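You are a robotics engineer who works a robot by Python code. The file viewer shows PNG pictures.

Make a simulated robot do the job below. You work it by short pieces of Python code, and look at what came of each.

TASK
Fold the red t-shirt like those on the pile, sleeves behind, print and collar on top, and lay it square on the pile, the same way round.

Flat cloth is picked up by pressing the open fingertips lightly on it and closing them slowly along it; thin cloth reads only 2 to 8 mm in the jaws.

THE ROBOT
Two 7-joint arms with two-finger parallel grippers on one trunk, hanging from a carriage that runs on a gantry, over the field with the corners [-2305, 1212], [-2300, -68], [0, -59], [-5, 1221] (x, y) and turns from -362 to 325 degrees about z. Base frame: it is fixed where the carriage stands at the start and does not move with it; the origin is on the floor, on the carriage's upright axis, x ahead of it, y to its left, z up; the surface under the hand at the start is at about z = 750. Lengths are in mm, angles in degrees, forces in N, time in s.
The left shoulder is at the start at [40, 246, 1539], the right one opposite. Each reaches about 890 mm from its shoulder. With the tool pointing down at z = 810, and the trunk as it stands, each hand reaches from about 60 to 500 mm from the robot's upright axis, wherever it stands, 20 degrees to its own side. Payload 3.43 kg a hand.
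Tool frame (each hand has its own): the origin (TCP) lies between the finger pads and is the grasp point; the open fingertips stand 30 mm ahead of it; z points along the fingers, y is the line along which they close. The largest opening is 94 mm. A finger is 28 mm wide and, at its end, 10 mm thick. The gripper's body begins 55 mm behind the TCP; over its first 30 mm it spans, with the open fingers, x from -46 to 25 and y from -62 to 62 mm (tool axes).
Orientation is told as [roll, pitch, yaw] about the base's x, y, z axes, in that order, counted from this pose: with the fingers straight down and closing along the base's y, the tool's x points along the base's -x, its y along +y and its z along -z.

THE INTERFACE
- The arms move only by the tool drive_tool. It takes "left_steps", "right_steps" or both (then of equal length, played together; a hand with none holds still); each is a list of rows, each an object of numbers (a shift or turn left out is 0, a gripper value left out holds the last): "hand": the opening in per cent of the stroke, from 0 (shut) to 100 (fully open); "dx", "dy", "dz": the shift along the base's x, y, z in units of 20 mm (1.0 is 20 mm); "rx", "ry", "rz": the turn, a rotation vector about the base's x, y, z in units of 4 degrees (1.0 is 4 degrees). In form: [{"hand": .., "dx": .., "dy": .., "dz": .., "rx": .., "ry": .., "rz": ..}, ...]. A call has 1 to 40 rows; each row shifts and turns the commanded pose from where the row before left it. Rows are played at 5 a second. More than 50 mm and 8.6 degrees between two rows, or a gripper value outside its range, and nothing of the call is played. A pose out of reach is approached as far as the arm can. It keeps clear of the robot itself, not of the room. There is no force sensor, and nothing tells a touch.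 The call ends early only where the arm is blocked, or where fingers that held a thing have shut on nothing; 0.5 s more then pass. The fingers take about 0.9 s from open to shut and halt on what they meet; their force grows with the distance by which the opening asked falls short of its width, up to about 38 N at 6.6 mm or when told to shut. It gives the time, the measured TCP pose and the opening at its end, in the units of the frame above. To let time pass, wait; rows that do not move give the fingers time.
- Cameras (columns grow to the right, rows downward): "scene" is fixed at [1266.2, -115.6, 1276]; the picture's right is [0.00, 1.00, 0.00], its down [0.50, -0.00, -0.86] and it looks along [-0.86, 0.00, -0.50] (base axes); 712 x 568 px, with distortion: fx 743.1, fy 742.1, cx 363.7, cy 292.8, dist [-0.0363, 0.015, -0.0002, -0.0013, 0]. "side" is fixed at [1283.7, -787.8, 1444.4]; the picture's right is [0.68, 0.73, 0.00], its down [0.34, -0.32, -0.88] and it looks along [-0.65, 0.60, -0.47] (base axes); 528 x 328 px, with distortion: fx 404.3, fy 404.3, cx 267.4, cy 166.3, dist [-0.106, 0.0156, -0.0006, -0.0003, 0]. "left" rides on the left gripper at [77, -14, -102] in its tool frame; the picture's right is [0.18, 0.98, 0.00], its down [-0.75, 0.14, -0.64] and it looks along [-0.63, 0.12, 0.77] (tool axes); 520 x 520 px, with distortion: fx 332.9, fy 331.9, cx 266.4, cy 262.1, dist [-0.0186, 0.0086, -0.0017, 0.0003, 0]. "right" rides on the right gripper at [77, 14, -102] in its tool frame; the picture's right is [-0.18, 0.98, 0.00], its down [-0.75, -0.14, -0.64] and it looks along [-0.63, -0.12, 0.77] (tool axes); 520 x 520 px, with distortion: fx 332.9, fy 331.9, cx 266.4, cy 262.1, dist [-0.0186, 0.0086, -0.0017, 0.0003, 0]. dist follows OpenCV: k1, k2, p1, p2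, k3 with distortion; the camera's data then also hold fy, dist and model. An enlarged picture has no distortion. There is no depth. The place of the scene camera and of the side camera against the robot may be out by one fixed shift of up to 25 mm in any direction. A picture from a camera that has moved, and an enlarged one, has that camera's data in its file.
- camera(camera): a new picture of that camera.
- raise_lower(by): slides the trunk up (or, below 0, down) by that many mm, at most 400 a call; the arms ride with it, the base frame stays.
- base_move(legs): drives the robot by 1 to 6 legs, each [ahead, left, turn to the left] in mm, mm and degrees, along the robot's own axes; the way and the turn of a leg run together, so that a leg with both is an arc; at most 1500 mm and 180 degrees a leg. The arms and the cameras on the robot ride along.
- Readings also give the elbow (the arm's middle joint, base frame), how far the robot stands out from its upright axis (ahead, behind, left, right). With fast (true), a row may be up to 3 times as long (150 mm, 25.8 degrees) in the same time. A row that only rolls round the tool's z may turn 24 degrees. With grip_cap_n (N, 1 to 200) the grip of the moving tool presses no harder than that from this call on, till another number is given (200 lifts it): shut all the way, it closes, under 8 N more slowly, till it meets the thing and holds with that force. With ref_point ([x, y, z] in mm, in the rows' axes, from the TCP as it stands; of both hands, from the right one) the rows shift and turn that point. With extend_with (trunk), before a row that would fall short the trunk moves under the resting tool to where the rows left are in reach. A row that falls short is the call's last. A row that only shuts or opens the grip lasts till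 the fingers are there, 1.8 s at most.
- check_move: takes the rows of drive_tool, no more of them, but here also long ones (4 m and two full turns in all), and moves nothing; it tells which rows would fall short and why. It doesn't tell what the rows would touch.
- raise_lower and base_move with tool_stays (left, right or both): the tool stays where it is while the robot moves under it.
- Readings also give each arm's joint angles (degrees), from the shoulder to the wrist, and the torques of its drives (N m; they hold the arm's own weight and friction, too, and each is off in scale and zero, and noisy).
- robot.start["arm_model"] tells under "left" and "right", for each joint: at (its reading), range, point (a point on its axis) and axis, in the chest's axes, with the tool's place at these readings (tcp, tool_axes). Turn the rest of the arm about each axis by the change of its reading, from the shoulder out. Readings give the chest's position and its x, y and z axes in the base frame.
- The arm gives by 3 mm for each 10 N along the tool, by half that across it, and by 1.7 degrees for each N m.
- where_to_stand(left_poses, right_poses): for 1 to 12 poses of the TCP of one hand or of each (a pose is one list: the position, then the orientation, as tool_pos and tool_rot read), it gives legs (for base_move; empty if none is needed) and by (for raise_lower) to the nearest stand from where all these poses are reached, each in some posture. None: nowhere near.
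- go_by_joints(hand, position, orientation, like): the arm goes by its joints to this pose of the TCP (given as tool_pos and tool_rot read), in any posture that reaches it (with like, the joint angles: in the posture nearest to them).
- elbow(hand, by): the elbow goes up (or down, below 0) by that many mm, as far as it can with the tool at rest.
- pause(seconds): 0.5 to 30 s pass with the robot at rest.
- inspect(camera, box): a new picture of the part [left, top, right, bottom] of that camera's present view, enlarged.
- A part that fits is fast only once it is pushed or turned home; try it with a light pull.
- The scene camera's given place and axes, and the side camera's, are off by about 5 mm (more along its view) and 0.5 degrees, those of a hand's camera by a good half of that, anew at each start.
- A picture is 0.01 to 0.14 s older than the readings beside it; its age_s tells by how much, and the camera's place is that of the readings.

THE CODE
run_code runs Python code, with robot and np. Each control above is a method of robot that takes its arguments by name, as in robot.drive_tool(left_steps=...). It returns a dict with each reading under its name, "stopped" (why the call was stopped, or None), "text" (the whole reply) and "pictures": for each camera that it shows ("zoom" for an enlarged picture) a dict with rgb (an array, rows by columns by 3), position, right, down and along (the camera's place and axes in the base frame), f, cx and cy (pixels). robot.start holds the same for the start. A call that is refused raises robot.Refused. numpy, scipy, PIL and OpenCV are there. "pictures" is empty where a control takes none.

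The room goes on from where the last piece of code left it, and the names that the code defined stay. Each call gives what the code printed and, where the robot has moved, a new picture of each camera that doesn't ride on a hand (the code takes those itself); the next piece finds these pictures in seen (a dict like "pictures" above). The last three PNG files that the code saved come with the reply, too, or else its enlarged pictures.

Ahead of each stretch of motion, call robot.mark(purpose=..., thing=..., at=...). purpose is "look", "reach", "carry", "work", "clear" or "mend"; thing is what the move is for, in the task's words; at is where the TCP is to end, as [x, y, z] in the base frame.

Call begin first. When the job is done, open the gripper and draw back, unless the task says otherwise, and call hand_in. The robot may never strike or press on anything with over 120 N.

Request:
begin()

```text
The code runs in /workdir/runs/start0.
clock: 0.0
left_tool_pos: [447.4, 119.6, 1044.9]
left_tool_rot: [-0.1, -0.1, 0.0]
left_opening: 94.0
left_joint angles: [5.6, -1.7, -17.2, 93.8, 0.3, -99.6, 17.0]
left_joint torques: [12.14, -4.17, 0.32, 8.74, -0.03, -0.02, 0.01]
left_elbow: [102.0, 227.0, 1205.0]
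right_tool_pos: [493.6, -332.3, 1057.2]
right_tool_rot: [0.0, 0.1, 0.0]
right_opening: 94.0
right_joint angles: [12.0, 1.9, 11.5, 88.1, -3.1, -100.3, -8.6]
right_joint torques: [12.56, 3.77, 1.42, 8.31, -0.05, -0.02, 0.13]
right_elbow: [140.0, -263.0, 1214.0]
trunk travel left (down, up): [-692.0, 89.0]
robot x, y, heading: [-0.3, -2.1, 0.1]
stands out: [540.0, 90.0, 300.0, 390.0]
chest position: [-0.5, 0.0, 1538.9]
chest axes: [[1.0, 0.0, 0.0], [0.0, 1.0, 0.0], [0.0, 0.0, 1.0]]
at 0 s; pictures: scene, side
```

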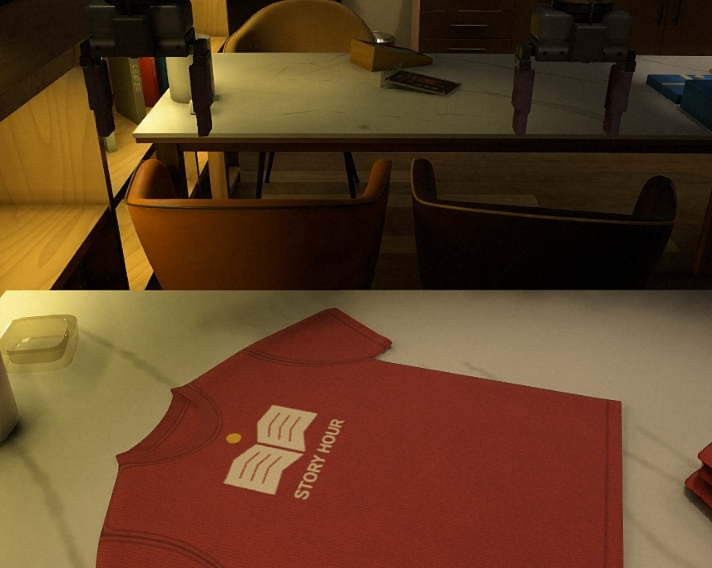

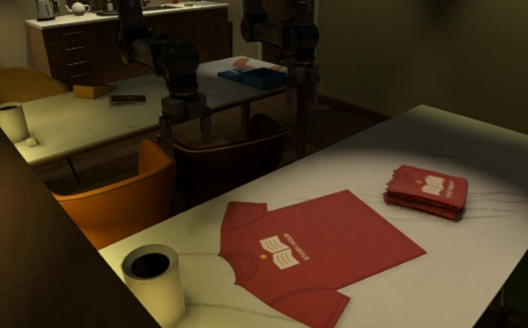

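```python
import numpy as np, cv2
from PIL import Image
print(robot.start.keys())
print(robot.start['arm_model'])
for k,v in robot.start['pictures'].items():
    print(k,{a:b for a,b in v.items() if a!='rgb'})
L=robot.camera(camera='left'); R=robot.camera(camera='right')
pl=L['pictures']['left']; pr=R['pictures']['right']
for v in (pl,pr): print({a:b for a,b in v.items() if a!='rgb'})
Image.fromarray(np.hstack([pl['rgb'],pr['rgb']])).resize((2080,1040),Image.LANCZOS).save('hands.png')
z=robot.inspect(camera='side',box=[370,145,490,235])
Image.fromarray(z['pictures']['zoom']['rgb']).save('pile.png')
print({a:b for a,b in z['pictures']['zoom'].items() if a!='rgb'}, z['pictures']['zoom']['rgb'].shape)
z2=robot.inspect(camera='side',box=[200,140,500,328])
Image.fromarray(z2['pictures']['zoom']['rgb']).save('shirt.png')
```

```text
dict_keys(['stopped', 'text', 'clock', 'left_tool_pos', 'left_tool_rot', 'left_opening', 'left_joint angles', 'left_joint torques', 'left_elbow', 'right_tool_pos', 'right_tool_rot', 'right_opening', 'right_joint angles', 'right_joint torques', 'right_elbow', 'trunk travel left (down, up)', 'robot x, y, heading', 'stands out', 'chest position', 'chest axes', 'pictures', 'arm_model'])
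{'left': {'at': [5.57, -1.73, -17.18, 93.85, 0.27, -99.61, 17.0], 'range': [[-66.0, 170.0], [-23.0, 147.0], [-147.0, 147.0], [2.0, 144.0], [-84.0, 84.0], [-115.0, 115.0], [-172.0, 172.0]], 'point': [[40.0, 173.2, 0.0], [40.0, 246.2, 0.0], [49.9, 243.1, -101.1], [102.6, 226.7, -333.9], [374.0, 142.3, -317.1], [447.7, 119.8, -304.0], [447.8, 119.8, -359.0]], 'axis': [[0.0, -1.0, 0.0], [0.9953, 0.0, 0.097], [-0.097, 0.0302, 0.9948], [-0.2969, -0.9549, 0.0], [-0.1605, 0.0499, 0.9858], [-0.2925, -0.9563, 0.0008], [-0.0009, 0.0011, 1.0]], 'slides': [False, False, False, False, False, False, False], 'tcp': [447.9, 119.6, -494.0], 'tool_axes': [[-1.0, 0.0001, -0.0009], [0.0001, 1.0, -0.0011], [0.0009, -0.0011, -1.0]]}, 'right': {'at': [11.97, 1.88, 11.49, 88.08, -3.1, -100.32, -8.56], 'range': [[-66.0, 170.0], [-23.0, 147.0], [-147.0, 147.0], [2.0, 144.0], [-84.0, 84.0], [-115.0, 115.0], [-172.0, 172.0]], 'point': [[40.0, -173.2, 0.0], [40.0, -246.2, 0.0], [61.1, -249.5, -99.4], [140.2, -263.5, -324.7], [418.4, -320.9, -305.4], [494.5, -332.4, -291.6], [494.4, -332.4, -346.6]], 'axis': [[0.0, -1.0, 0.0], [-0.9783, 0.0, -0.2074], [0.2073, -0.0327, -0.9777], [-0.2015, -0.9794, -0.0099], [0.1751, -0.026, -0.9842], [-0.149, -0.9888, -0.0003], [-0.002, 0.0007, -1.0]], 'slides': [False, False, False, False, False, False, False], 'tcp': [494.1, -332.3, -481.6], 'tool_axes': [[-1.0, 0.0002, 0.002], [0.0002, 1.0, 0.0007], [-0.002, 0.0007, -1.0]]}}
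scene {'position': array([1266.2, -115.6, 1276. ]), 'right': array([0.0036, 1.    , 0.    ]), 'down': array([ 0.503 , -0.0018, -0.8643]), 'along': array([-0.8643,  0.0032, -0.503 ]), 'f': 743.1, 'cx': 363.7, 'cy': 292.8, 'fy': 742.1, 'dist': array([-0.0363,  0.015 , -0.0002, -0.0013,  0.    ]), 'model': 'radial', 'age_s': 0.042}
right {'position': array([ 416.7, -317.6, 1159.4]), 'right': array([ 1.843e-01,  9.829e-01, -2.000e-04]), 'down': array([ 0.7552, -0.1415,  0.6401]), 'along': array([ 0.629 , -0.1181, -0.7684]), 'f': 332.9, 'cx': 266.4, 'cy': 262.1, 'fy': 331.9, 'dist': array([-0.0186,  0.0086, -0.0017,  0.0003,  0.    ]), 'model': 'radial', 'age_s': 0.042}
left {'position': array([ 369.3,  105.2, 1145.5]), 'right': array([-0.1842,  0.9829, -0.0013]), 'down': array([0.7533, 0.142 , 0.6421]), 'along': array([ 0.6313,  0.1173, -0.7667]), 'f': 332.9, 'cx': 266.4, 'cy': 262.1, 'fy': 331.9, 'dist': array([-0.0186,  0.0086, -0.0017,  0.0003,  0.    ]), 'model': 'radial', 'age_s': 0.049}
side {'position': array([1283.7, -787.8, 1444.4]), 'right': array([0.6819, 0.7314, 0.    ]), 'down': array([ 0.3436, -0.3203, -0.8828]), 'along': array([-0.6457,  0.602 , -0.4697]), 'f': 404.3, 'cx': 267.4, 'cy': 166.3, 'fy': 404.3, 'dist': array([-0.106 ,  0.0156, -0.0006, -0.0003,  0.    ]), 'model': 'radial', 'age_s': 0.033}
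{'position': array([ 369.3,  105.2, 1145.5]), 'right': array([-0.1842,  0.9829, -0.0013]), 'down': array([0.7533, 0.142 , 0.6421]), 'along': array([ 0.6313,  0.1173, -0.7667]), 'f': 332.9, 'cx': 266.4, 'cy': 262.1, 'fy': 331.9, 'dist': array([-0.0186,  0.0086, -0.0017,  0.0003,  0.    ]), 'model': 'radial', 'age_s': 0.049}
{'position': array([ 416.7, -317.6, 1159.4]), 'right': array([ 1.843e-01,  9.829e-01, -2.000e-04]), 'down': array([ 0.7552, -0.1415,  0.6401]), 'along': array([ 0.629 , -0.1181, -0.7684]), 'f': 332.9, 'cx': 266.4, 'cy': 262.1, 'fy': 331.9, 'dist': array([-0.0186,  0.0086, -0.0017,  0.0003,  0.    ]), 'model': 'radial', 'age_s': 0.042}
{'position': array([1283.7, -787.8, 1444.4]), 'right': array([0.6819, 0.7314, 0.    ]), 'down': array([ 0.3436, -0.3203, -0.8828]), 'along': array([-0.6457,  0.602 , -0.4697]), 'f': 1422.9, 'cx': -324.5, 'cy': 77.0, 'age_s': 0.033} (328, 528, 3)
at 0 s; pictures: pile.png, shirt.png
```

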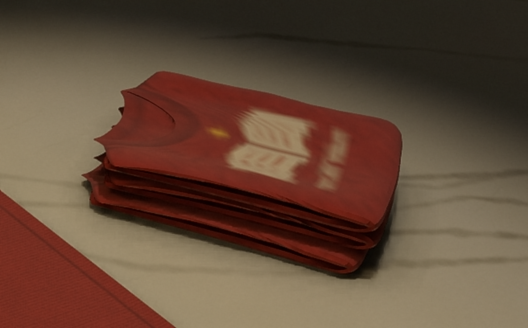

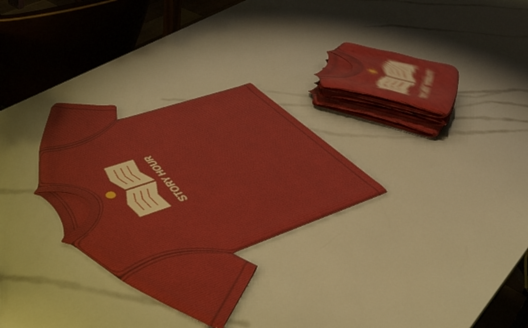

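View /workdir/runs/start0/hands.png

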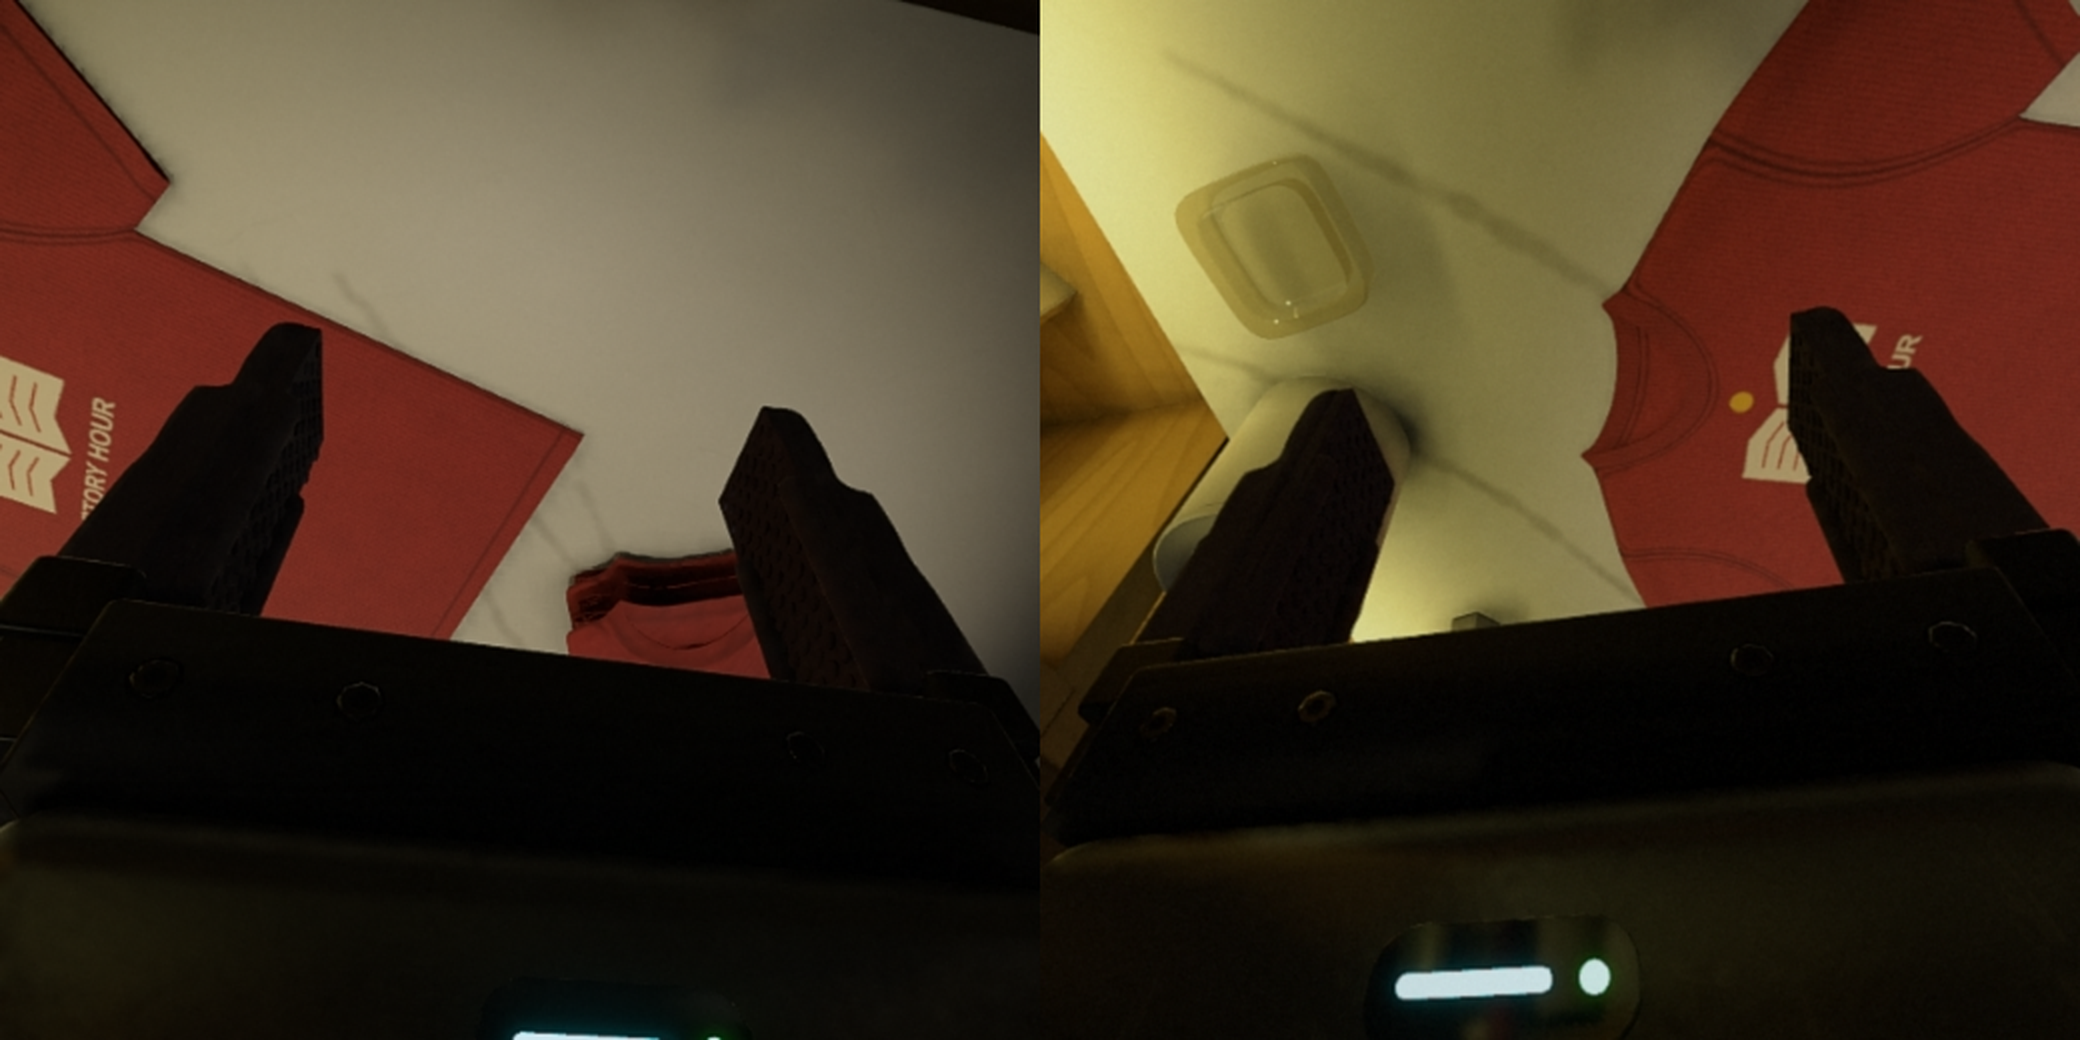

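```python
def proj(cam,P):
    P=np.asarray(P,float); d=P-cam['position']
    x=d@cam['right']; y=d@cam['down']; z=d@cam['along']
    x=x/z; y=y/z
    if cam.get('dist') is not None:
        k1,k2,p1,p2,k3=cam['dist']; r2=x*x+y*y
        g=1+k1*r2+k2*r2*r2+k3*r2**3
        x,y=x*g+2*p1*x*y+p2*(r2+2*x*x), y*g+p1*(r2+2*y*y)+2*p2*x*y
    u=cam['f']*x+cam['cx']; v=cam.get('fy',cam['f'])*y+cam['cy']
    u=np.where(z>0,u,-1e4)
    return np.stack([u,v],-1)
def ray(cam,uv):
    uv=np.asarray(uv,float).reshape(-1,1,2)
    K=np.array([[cam['f'],0,cam['cx']],[0,cam.get('fy',cam['f']),cam['cy']],[0,0,1]])
    D=cam.get('dist'); D=np.zeros(5) if D is None else np.array(D)
    n=cv2.undistortPoints(uv,K,D).reshape(-1,2)
    return n[:,:1]*cam['right']+n[:,1:]*cam['down']+cam['along']
def onz(cam,uv,z=750):
    d=ray(cam,uv); t=(z-cam['position'][2])/d[:,2]
    return (cam['position']+t[:,None]*d).round(1)
def rect(cam,z=750,xr=(100,1000),yr=(-650,650),s=1.0,grid=True,gain=1.0):
    # image: right = +y, down = +x
    xs=np.arange(xr[0],xr[1],1/s); ys=np.arange(yr[0],yr[1],1/s)
    Y,X=np.meshgrid(ys,xs)
    uv=proj(cam,np.stack([X,Y,np.full_like(X,z)],-1)).astype(np.float32)
    im=cv2.remap(cam['rgb'],uv[...,0],uv[...,1],cv2.INTER_CUBIC)
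    im=np.clip(im.astype(float)*gain,0,255).astype(np.uint8)
    if grid:
        ov=im.copy()
        for x in range(int(np.ceil(xr[0]/50)*50),int(xr[1]),50):
            r=int((x-xr[0])*s); cv2.line(ov,(0,r),(im.shape[1],r),(0,255,255),1)
        for y in range(int(np.ceil(yr[0]/50)*50),int(yr[1]),50):
            c=int((y-yr[0])*s); cv2.line(ov,(c,0),(c,im.shape[0]),(0,255,255),1)
        im=cv2.addWeighted(im,0.8,ov,0.2,0)
        for x in range(int(np.ceil(xr[0]/100)*100),int(xr[1]),100):
            cv2.putText(im,str(x),(2,int((x-xr[0])*s)-2),0,0.45,(255,255,255),1)
        for y in range(int(np.ceil(yr[0]/100)*100),int(yr[1]),100):
            cv2.putText(im,str(y),(int((y-yr[0])*s)+2,12),0,0.45,(255,255,255),1)
    return im
def save(im,n): Image.fromarray(im).save(n)
S0=robot.start['pictures']
save(rect(S0['scene'],gain=1.5),'r_scene.png'); save(rect(S0['side'],gain=1.5),'r_side.png')
save(np.maximum(rect(pl,gain=1.5),rect(pr,gain=1.5)),'r_h.png')
```

```text
at 0 s; pictures: r_scene.png, r_side.png, r_h.png
```

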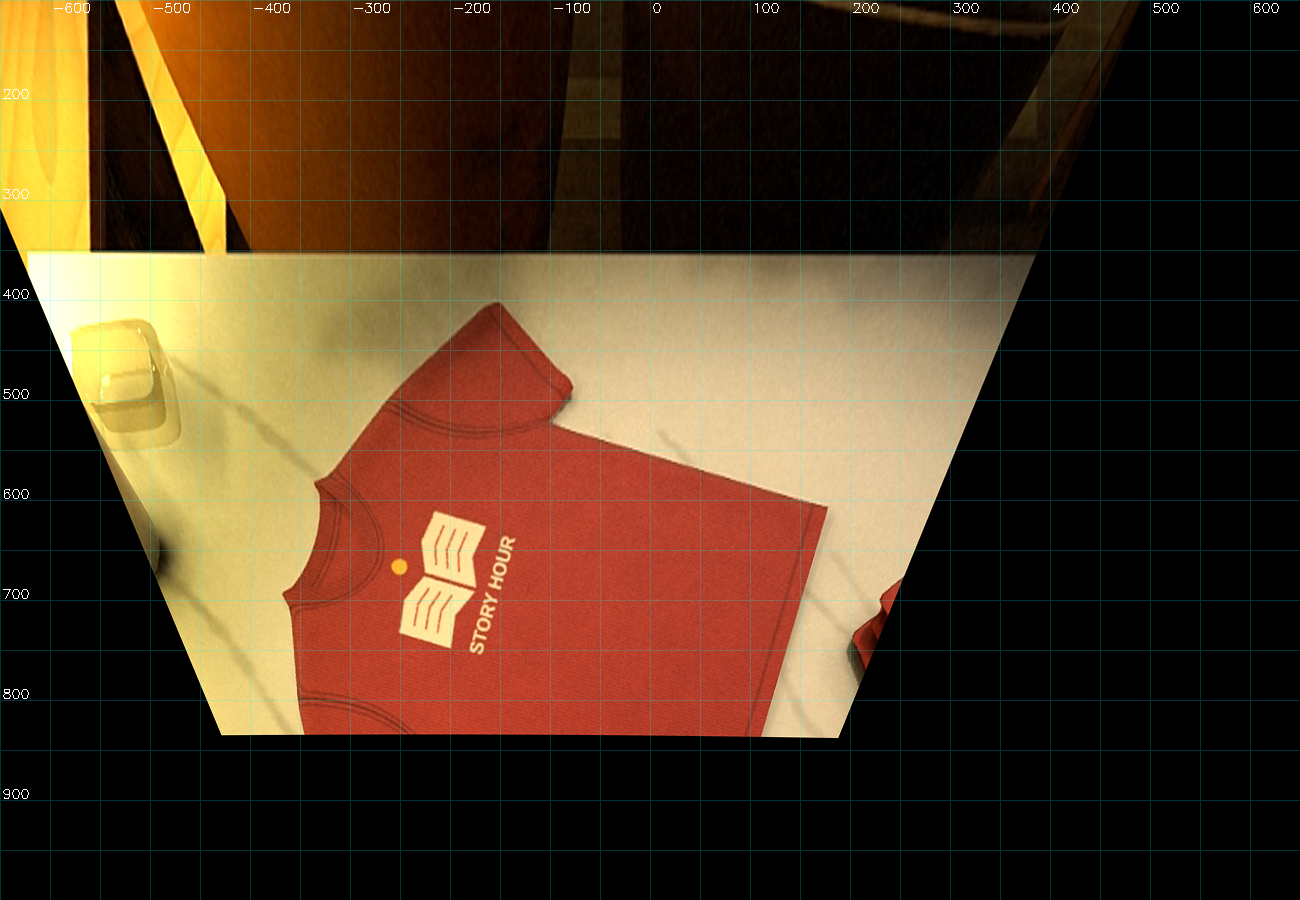

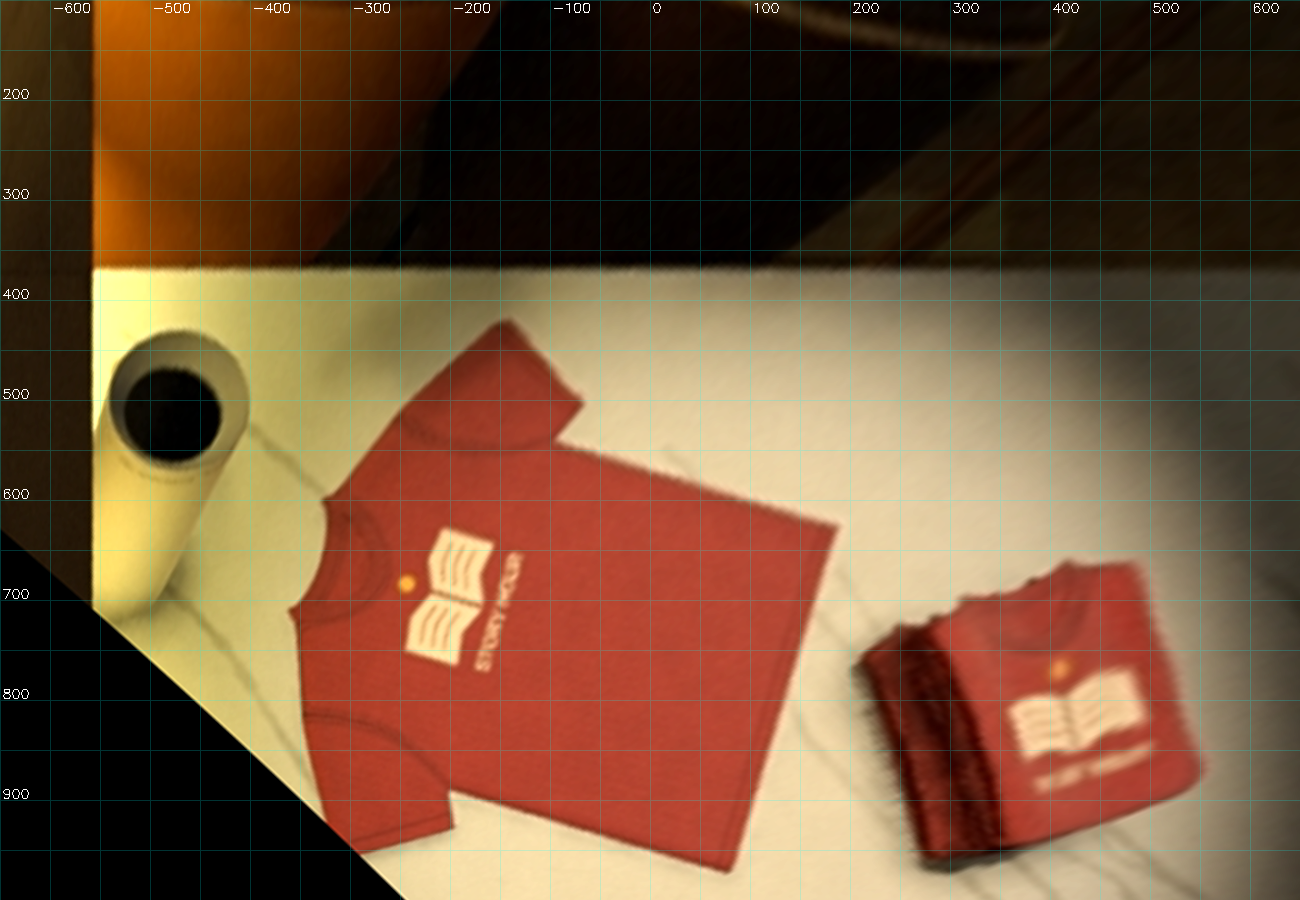

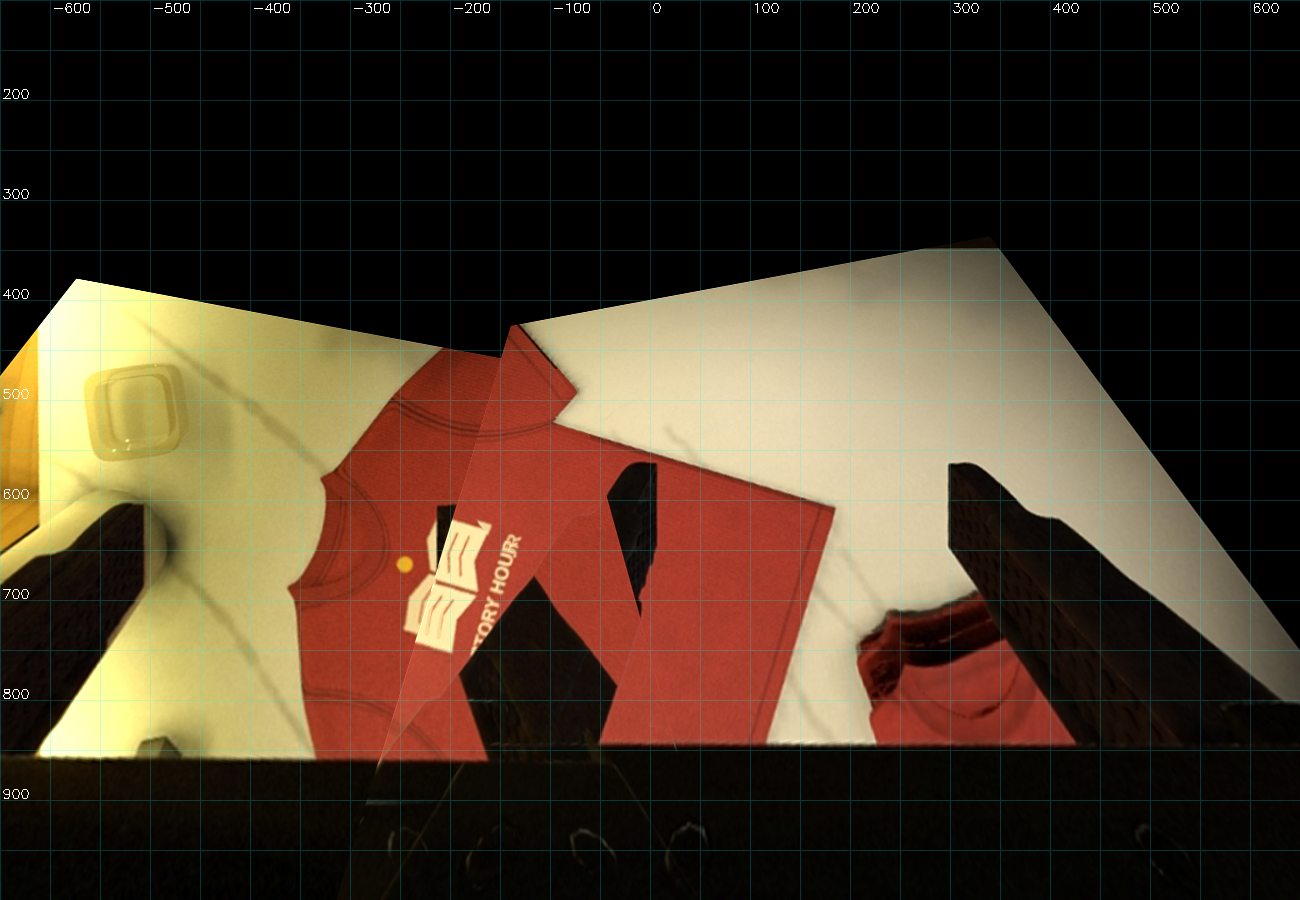

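```python
import os; print(os.cpu_count())
def zoom(c,box):
    return robot.inspect(camera=c,box=box)['pictures']['zoom']
def bright(im,g=0.6): return (255*(im/255.)**g).astype(np.uint8)
za=zoom('left',[270,250,390,370]); zb=zoom('left',[0,20,120,140]); zc=zoom('left',[210,170,310,270]); zd=zoom('right',[250,120,380,250])
save(bright(np.vstack([np.hstack([za['rgb'],zb['rgb']]),np.hstack([zc['rgb'],zd['rgb']])])),'z1.png')
ze=zoom('scene',[592,420,712,520]); zf=zoom('scene',[290,290,410,390]); zg=zoom('scene',[100,370,240,480]); zh=zoom('scene',[540,370,660,470])
save(bright(np.vstack([np.hstack([ze['rgb'],zf['rgb']]),np.hstack([zg['rgb'],zh['rgb']])])),'z2.png')
zi=zoom('side',[380,160,475,225])
save(np.hstack([bright(zi['rgb']),bright(S0['side']['rgb'],0.45)]),'z3.png')
```

```text
2
at 0 s; pictures: z1.png, z2.png, z3.png
```

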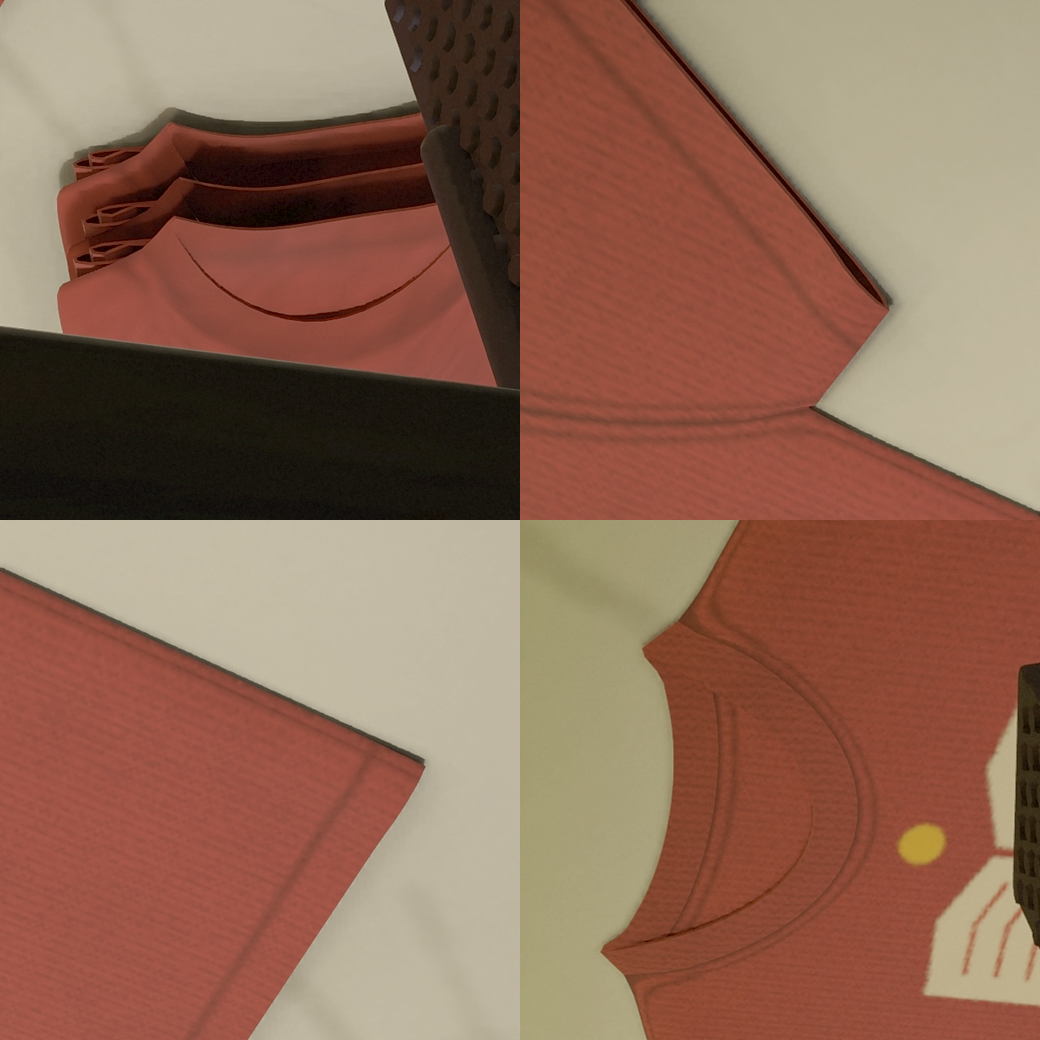

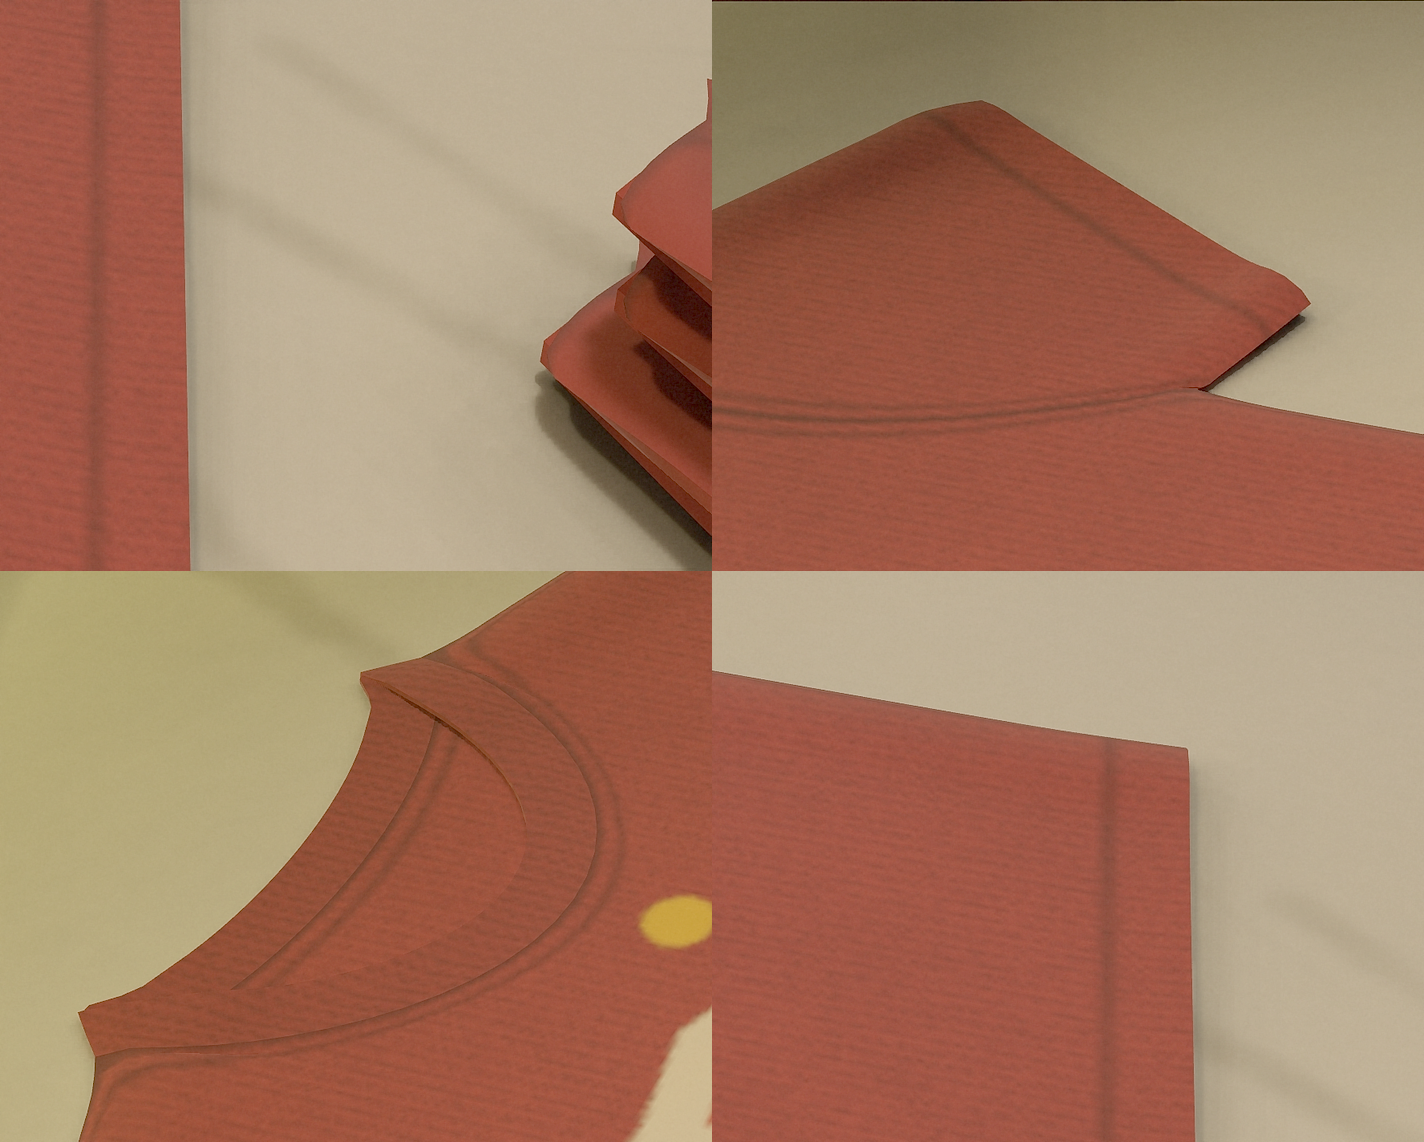

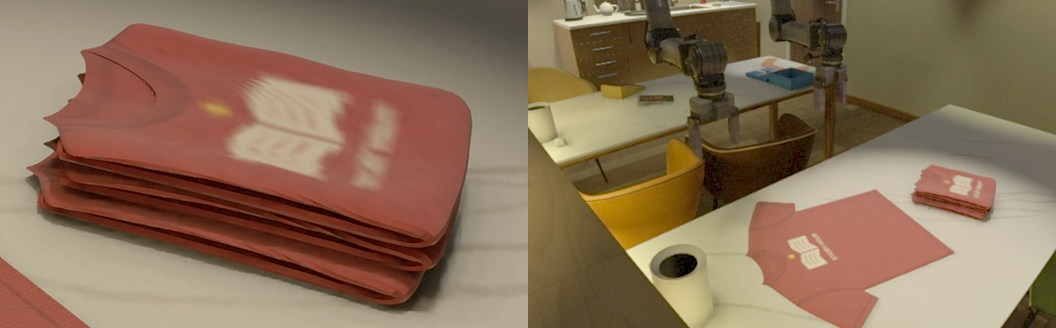

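```python
def hires(c,box,n=2,m=2):
    out=[]
    l,t,r,b=box
    for i in range(n):
        for j in range(m):
            w=(r-l)/n; h=(b-t)/m
            out.append(zoom(c,[int(l+i*w),int(t+j*h),int(np.ceil(l+(i+1)*w)),int(np.ceil(t+(j+1)*h))]))
    return out
def rectm(cams,grid=True,**k):
    acc=None
    for c in cams:
        im=rect(c,grid=False,**k)
        one=dict(c); one['rgb']=np.full_like(c['rgb'],255); kk=dict(k); kk.pop('gain',None)
        mk=rect(one,grid=False,**kk)[...,0]>=254
        mk=cv2.erode(mk.astype(np.uint8),np.ones((3,3),np.uint8))>0
        if acc is None: acc=np.zeros_like(im)
        acc[mk]=im[mk]
    return addgrid(acc,k.get('xr',(100,1000)),k.get('yr',(-650,650)),k.get('s',1.0)) if grid else acc
def addgrid(im,xr,yr,s):
    ov=im.copy()
    for x in range(int(np.ceil(xr[0]/50)*50),int(xr[1]),50):
        r=int(round((x-xr[0])*s)); cv2.line(ov,(0,r),(im.shape[1],r),(0,255,255),1)
    for y in range(int(np.ceil(yr[0]/50)*50),int(yr[1]),50):
        c=int(round((y-yr[0])*s)); cv2.line(ov,(c,0),(c,im.shape[0]),(0,255,255),1)
    im=cv2.addWeighted(im,0.8,ov,0.2,0)
    for x in range(int(np.ceil(xr[0]/50)*50),int(xr[1]),50):
        cv2.putText(im,str(x),(2,int((x-xr[0])*s)-2),0,0.45,(255,255,255),1)
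    for y in range(int(np.ceil(yr[0]/50)*50),int(yr[1]),50 if s>=1.4 else 100):
        cv2.putText(im,str(y),(int((y-yr[0])*s)+2,12),0,0.45,(255,255,255),1)
    return im
Hsc=hires('scene',[80,290,712,568],3,2); Hsd=hires('side',[200,150,480,328],3,2)
Hl=hires('left',[0,0,400,340],2,2); Hr=hires('right',[240,0,520,320],2,2)
K=dict(xr=(350,1000),yr=(-400,300),s=2.0,gain=1.4)
Rsc=rectm(Hsc,grid=False,**K); Rsd=rectm(Hsd,grid=False,**K); Rl=rectm(Hl,grid=False,**K); Rr=rectm(Hr,grid=False,**K)
save(addgrid(Rsc,K['xr'],K['yr'],2),'a.png'); save(addgrid(Rsd,K['xr'],K['yr'],2),'b.png'); save(np.hstack([addgrid(Rr,K['xr'],K['yr'],2)[:1100,:700],addgrid(Rl,K['xr'],K['yr'],2)[:1100,200:]]),'c.png')
```

```text
at 0 s; pictures: a.png, b.png, c.png
```

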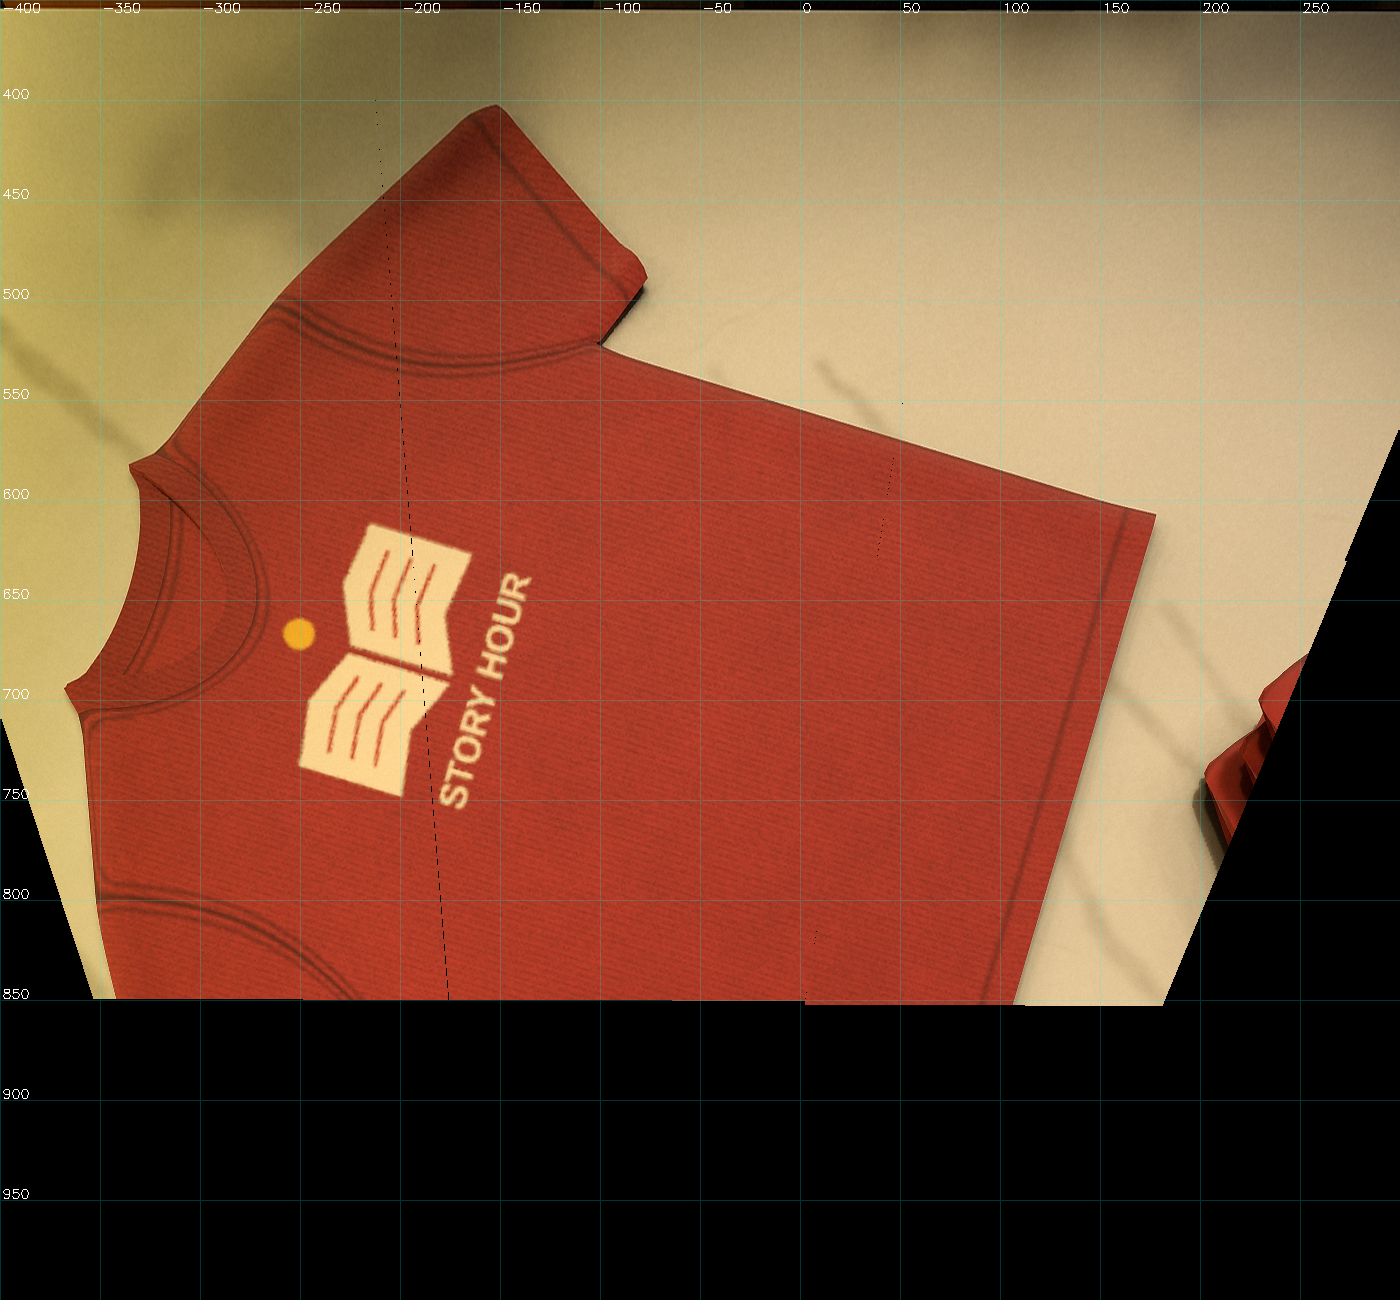

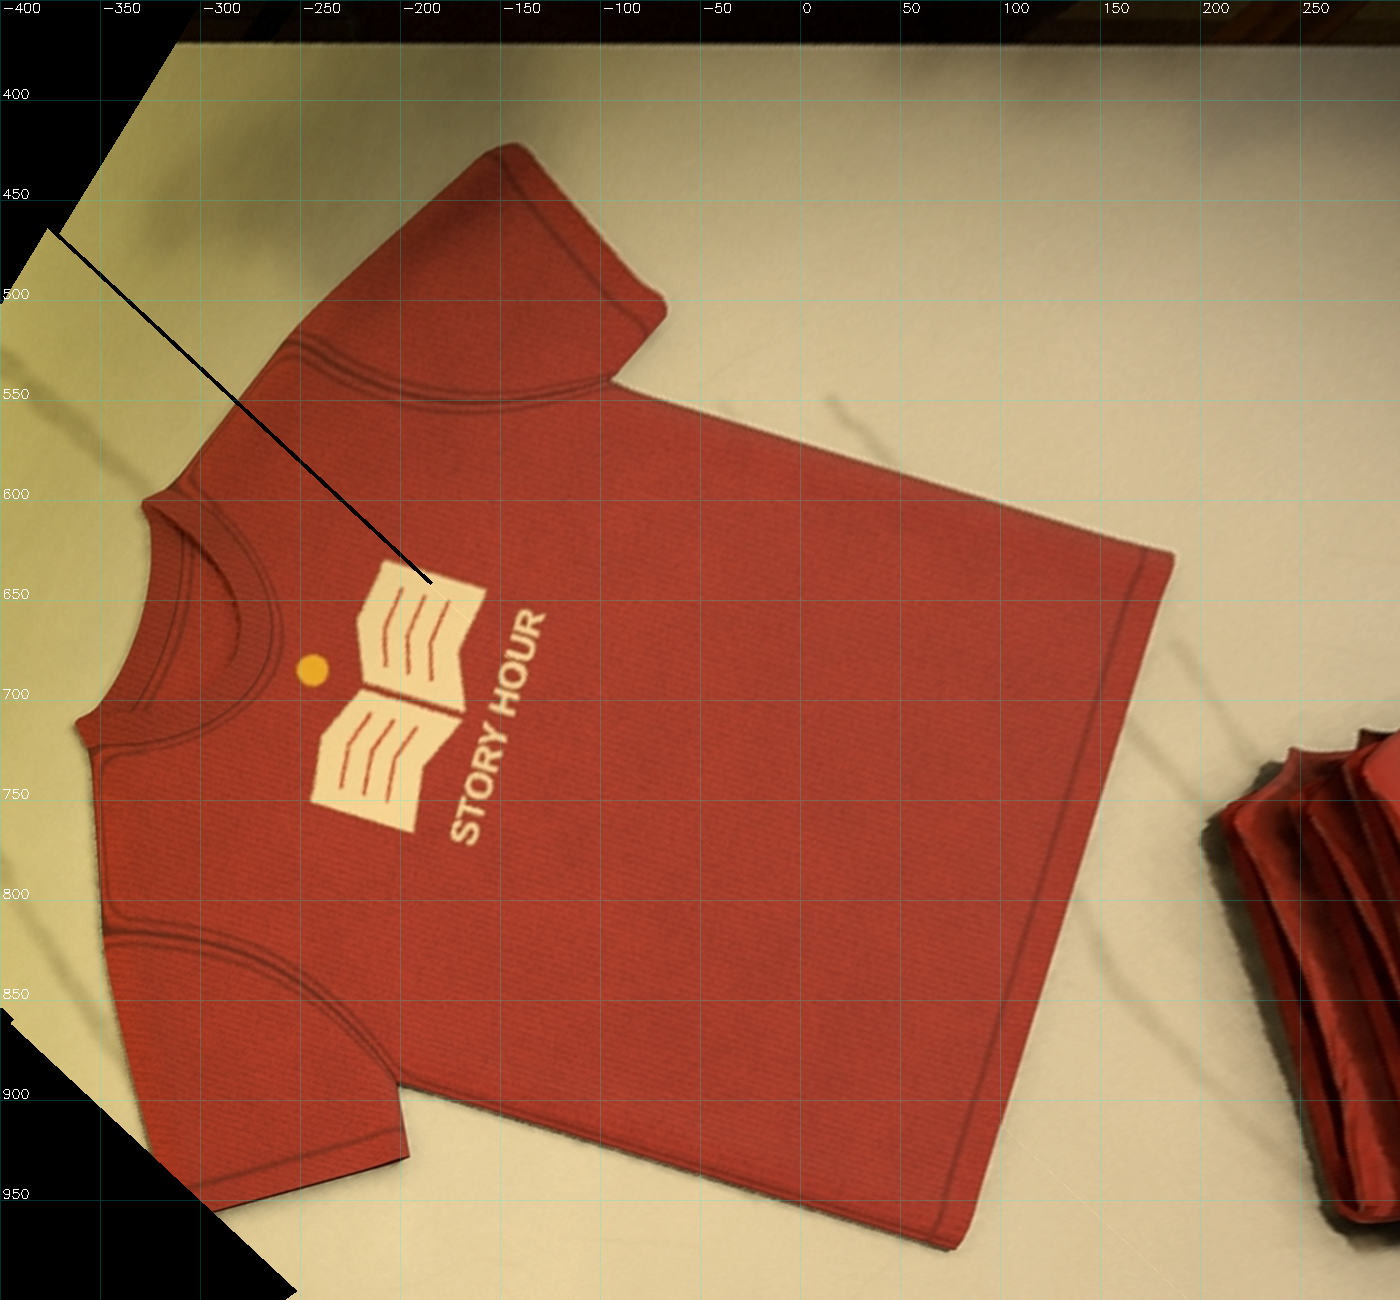

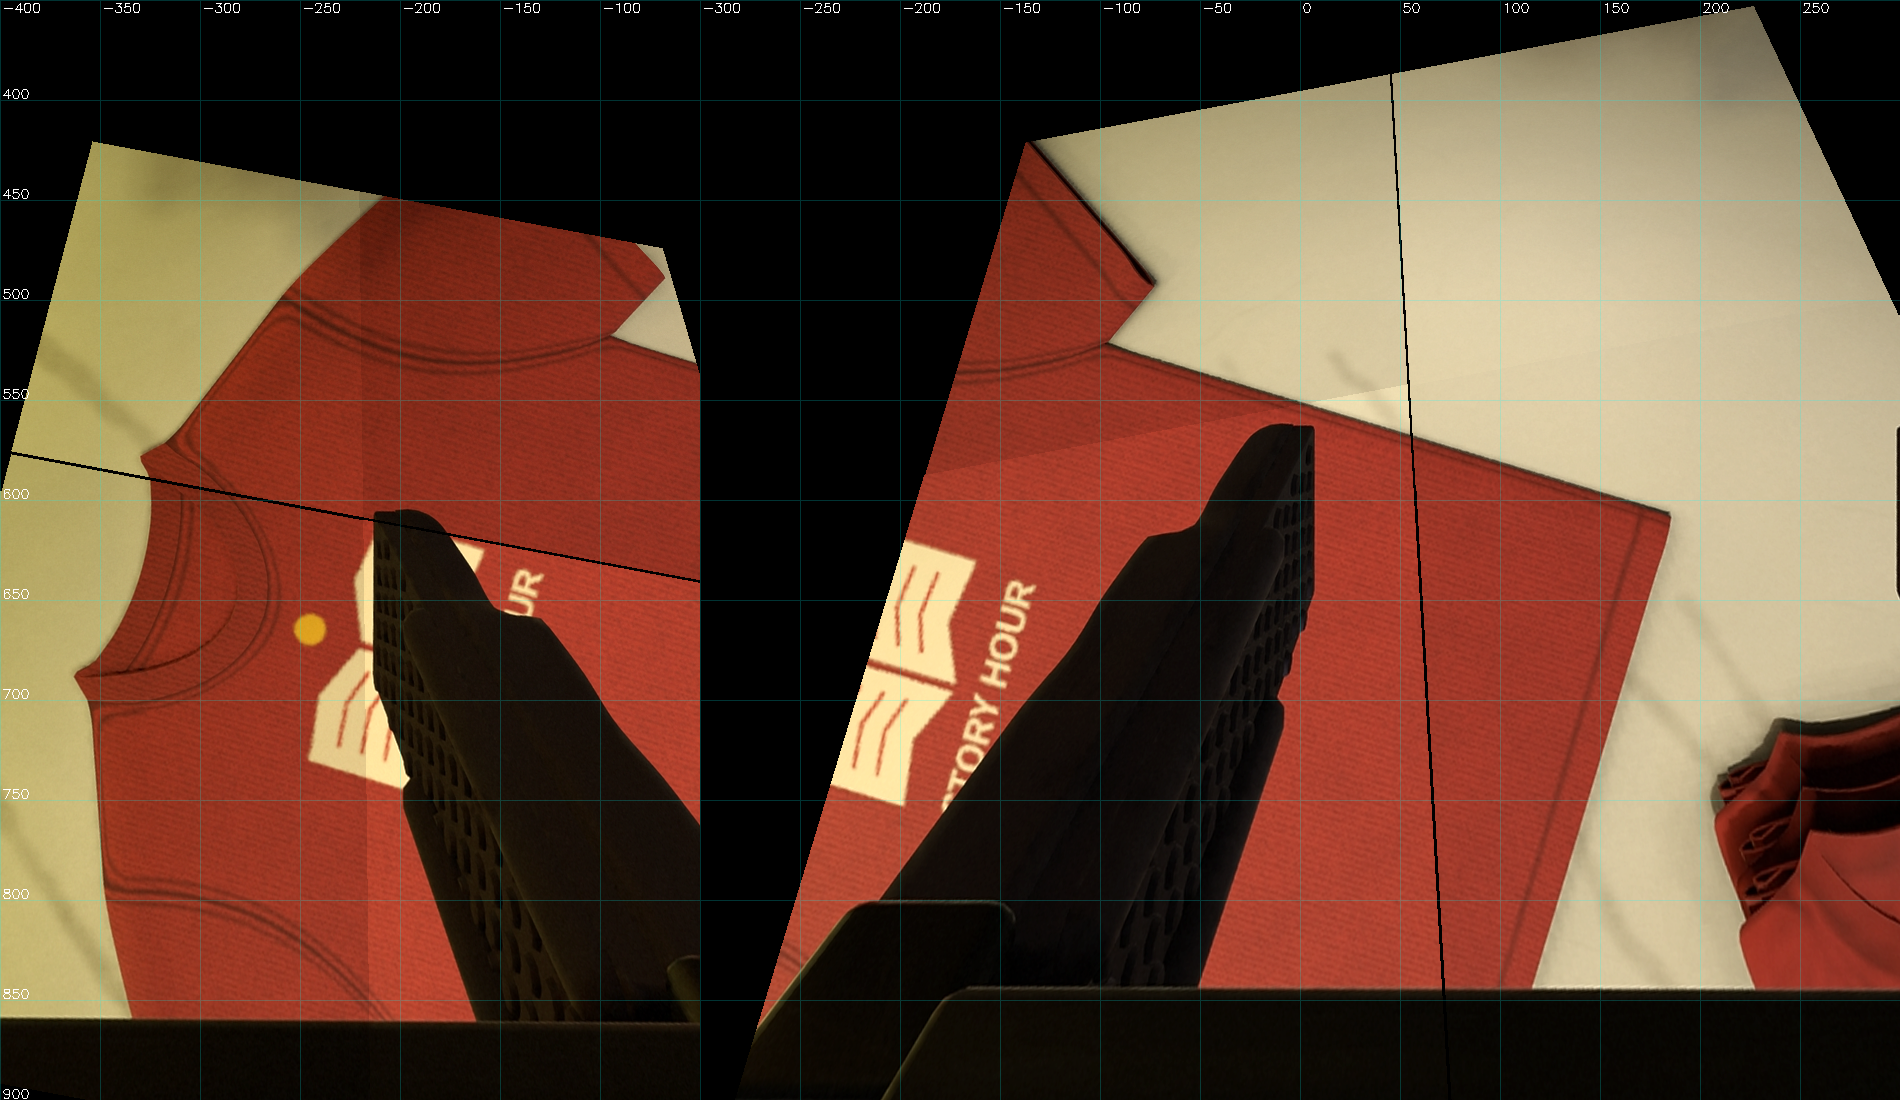

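```python
from scipy.spatial.transform import Rotation as Rot
R0=np.diag([-1.,1,-1])
def toolR(rpy): return Rot.from_euler('xyz',rpy,degrees=True).as_matrix()@R0
def tips(pos,rot,op=94):
    Rm=toolR(rot); return np.array([np.array(pos)+Rm@np.array([a,b*op/2,30]) for b in (-1,1) for a in (-14,14)])
st=robot.start
TL=tips(st['left_tool_pos'],st['left_tool_rot']); TR=tips(st['right_tool_pos'],st['right_tool_rot'])
zs=[(zoom('scene',[80,40,230,160]),TR),(zoom('scene',[490,40,640,160]),TL),(zoom('side',[140,95,230,151]),TR),(zoom('side',[265,65,355,121]),TL)]
ims=[]
for z,T in zs:
    im=bright(z['rgb'],0.45).copy(); uv=proj(z,T); print(uv.round(1))
    for p in uv: cv2.circle(im,(int(round(p[0])),int(round(p[1]))),2,(0,255,0),-1)
    ims.append(im)
save(np.hstack(ims[:2]),'a.png'); save(cv2.resize(np.hstack(ims[2:]),None,fx=1.5,fy=1.5,interpolation=cv2.INTER_CUBIC),'b.png')
ims=[]
for c,T in ((pl,TL),(pr,TR)):
    im=cv2.resize(bright(c['rgb'],0.5),None,fx=2,fy=2,interpolation=cv2.INTER_CUBIC); uv=proj(c,T)*2+0.5; print(uv.round(1))
    for p in uv: cv2.circle(im,(int(round(p[0])),int(round(p[1]))),2,(0,255,0),-1)
    ims.append(im[250:650])
save(np.vstack(ims),'c.png')
```

```text
[[149.2 453.5]
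 [184.5 414.6]
 [569.3 453.1]
 [592.  414.2]]
[[185.2 440.1]
 [162.7 404.3]
 [579.  440.4]
 [545.3 404.6]]
[[174.3 344.2]
 [138.7 322.1]
 [366.7 278.1]
 [329.7 258.4]]
[[143.6 256.4]
 [106.8 243.6]
 [260.4 217.5]
 [223.6 205.8]]
[[322.8 443. ]
 [320.9 330.2]
 [708.1 501.5]
 [752.  404.1]]
[[357.6 495.5]
 [313.8 397.7]
 [741.5 436.4]
 [743.2 323.2]]
at 0 s; pictures: a.png, b.png, c.png
```

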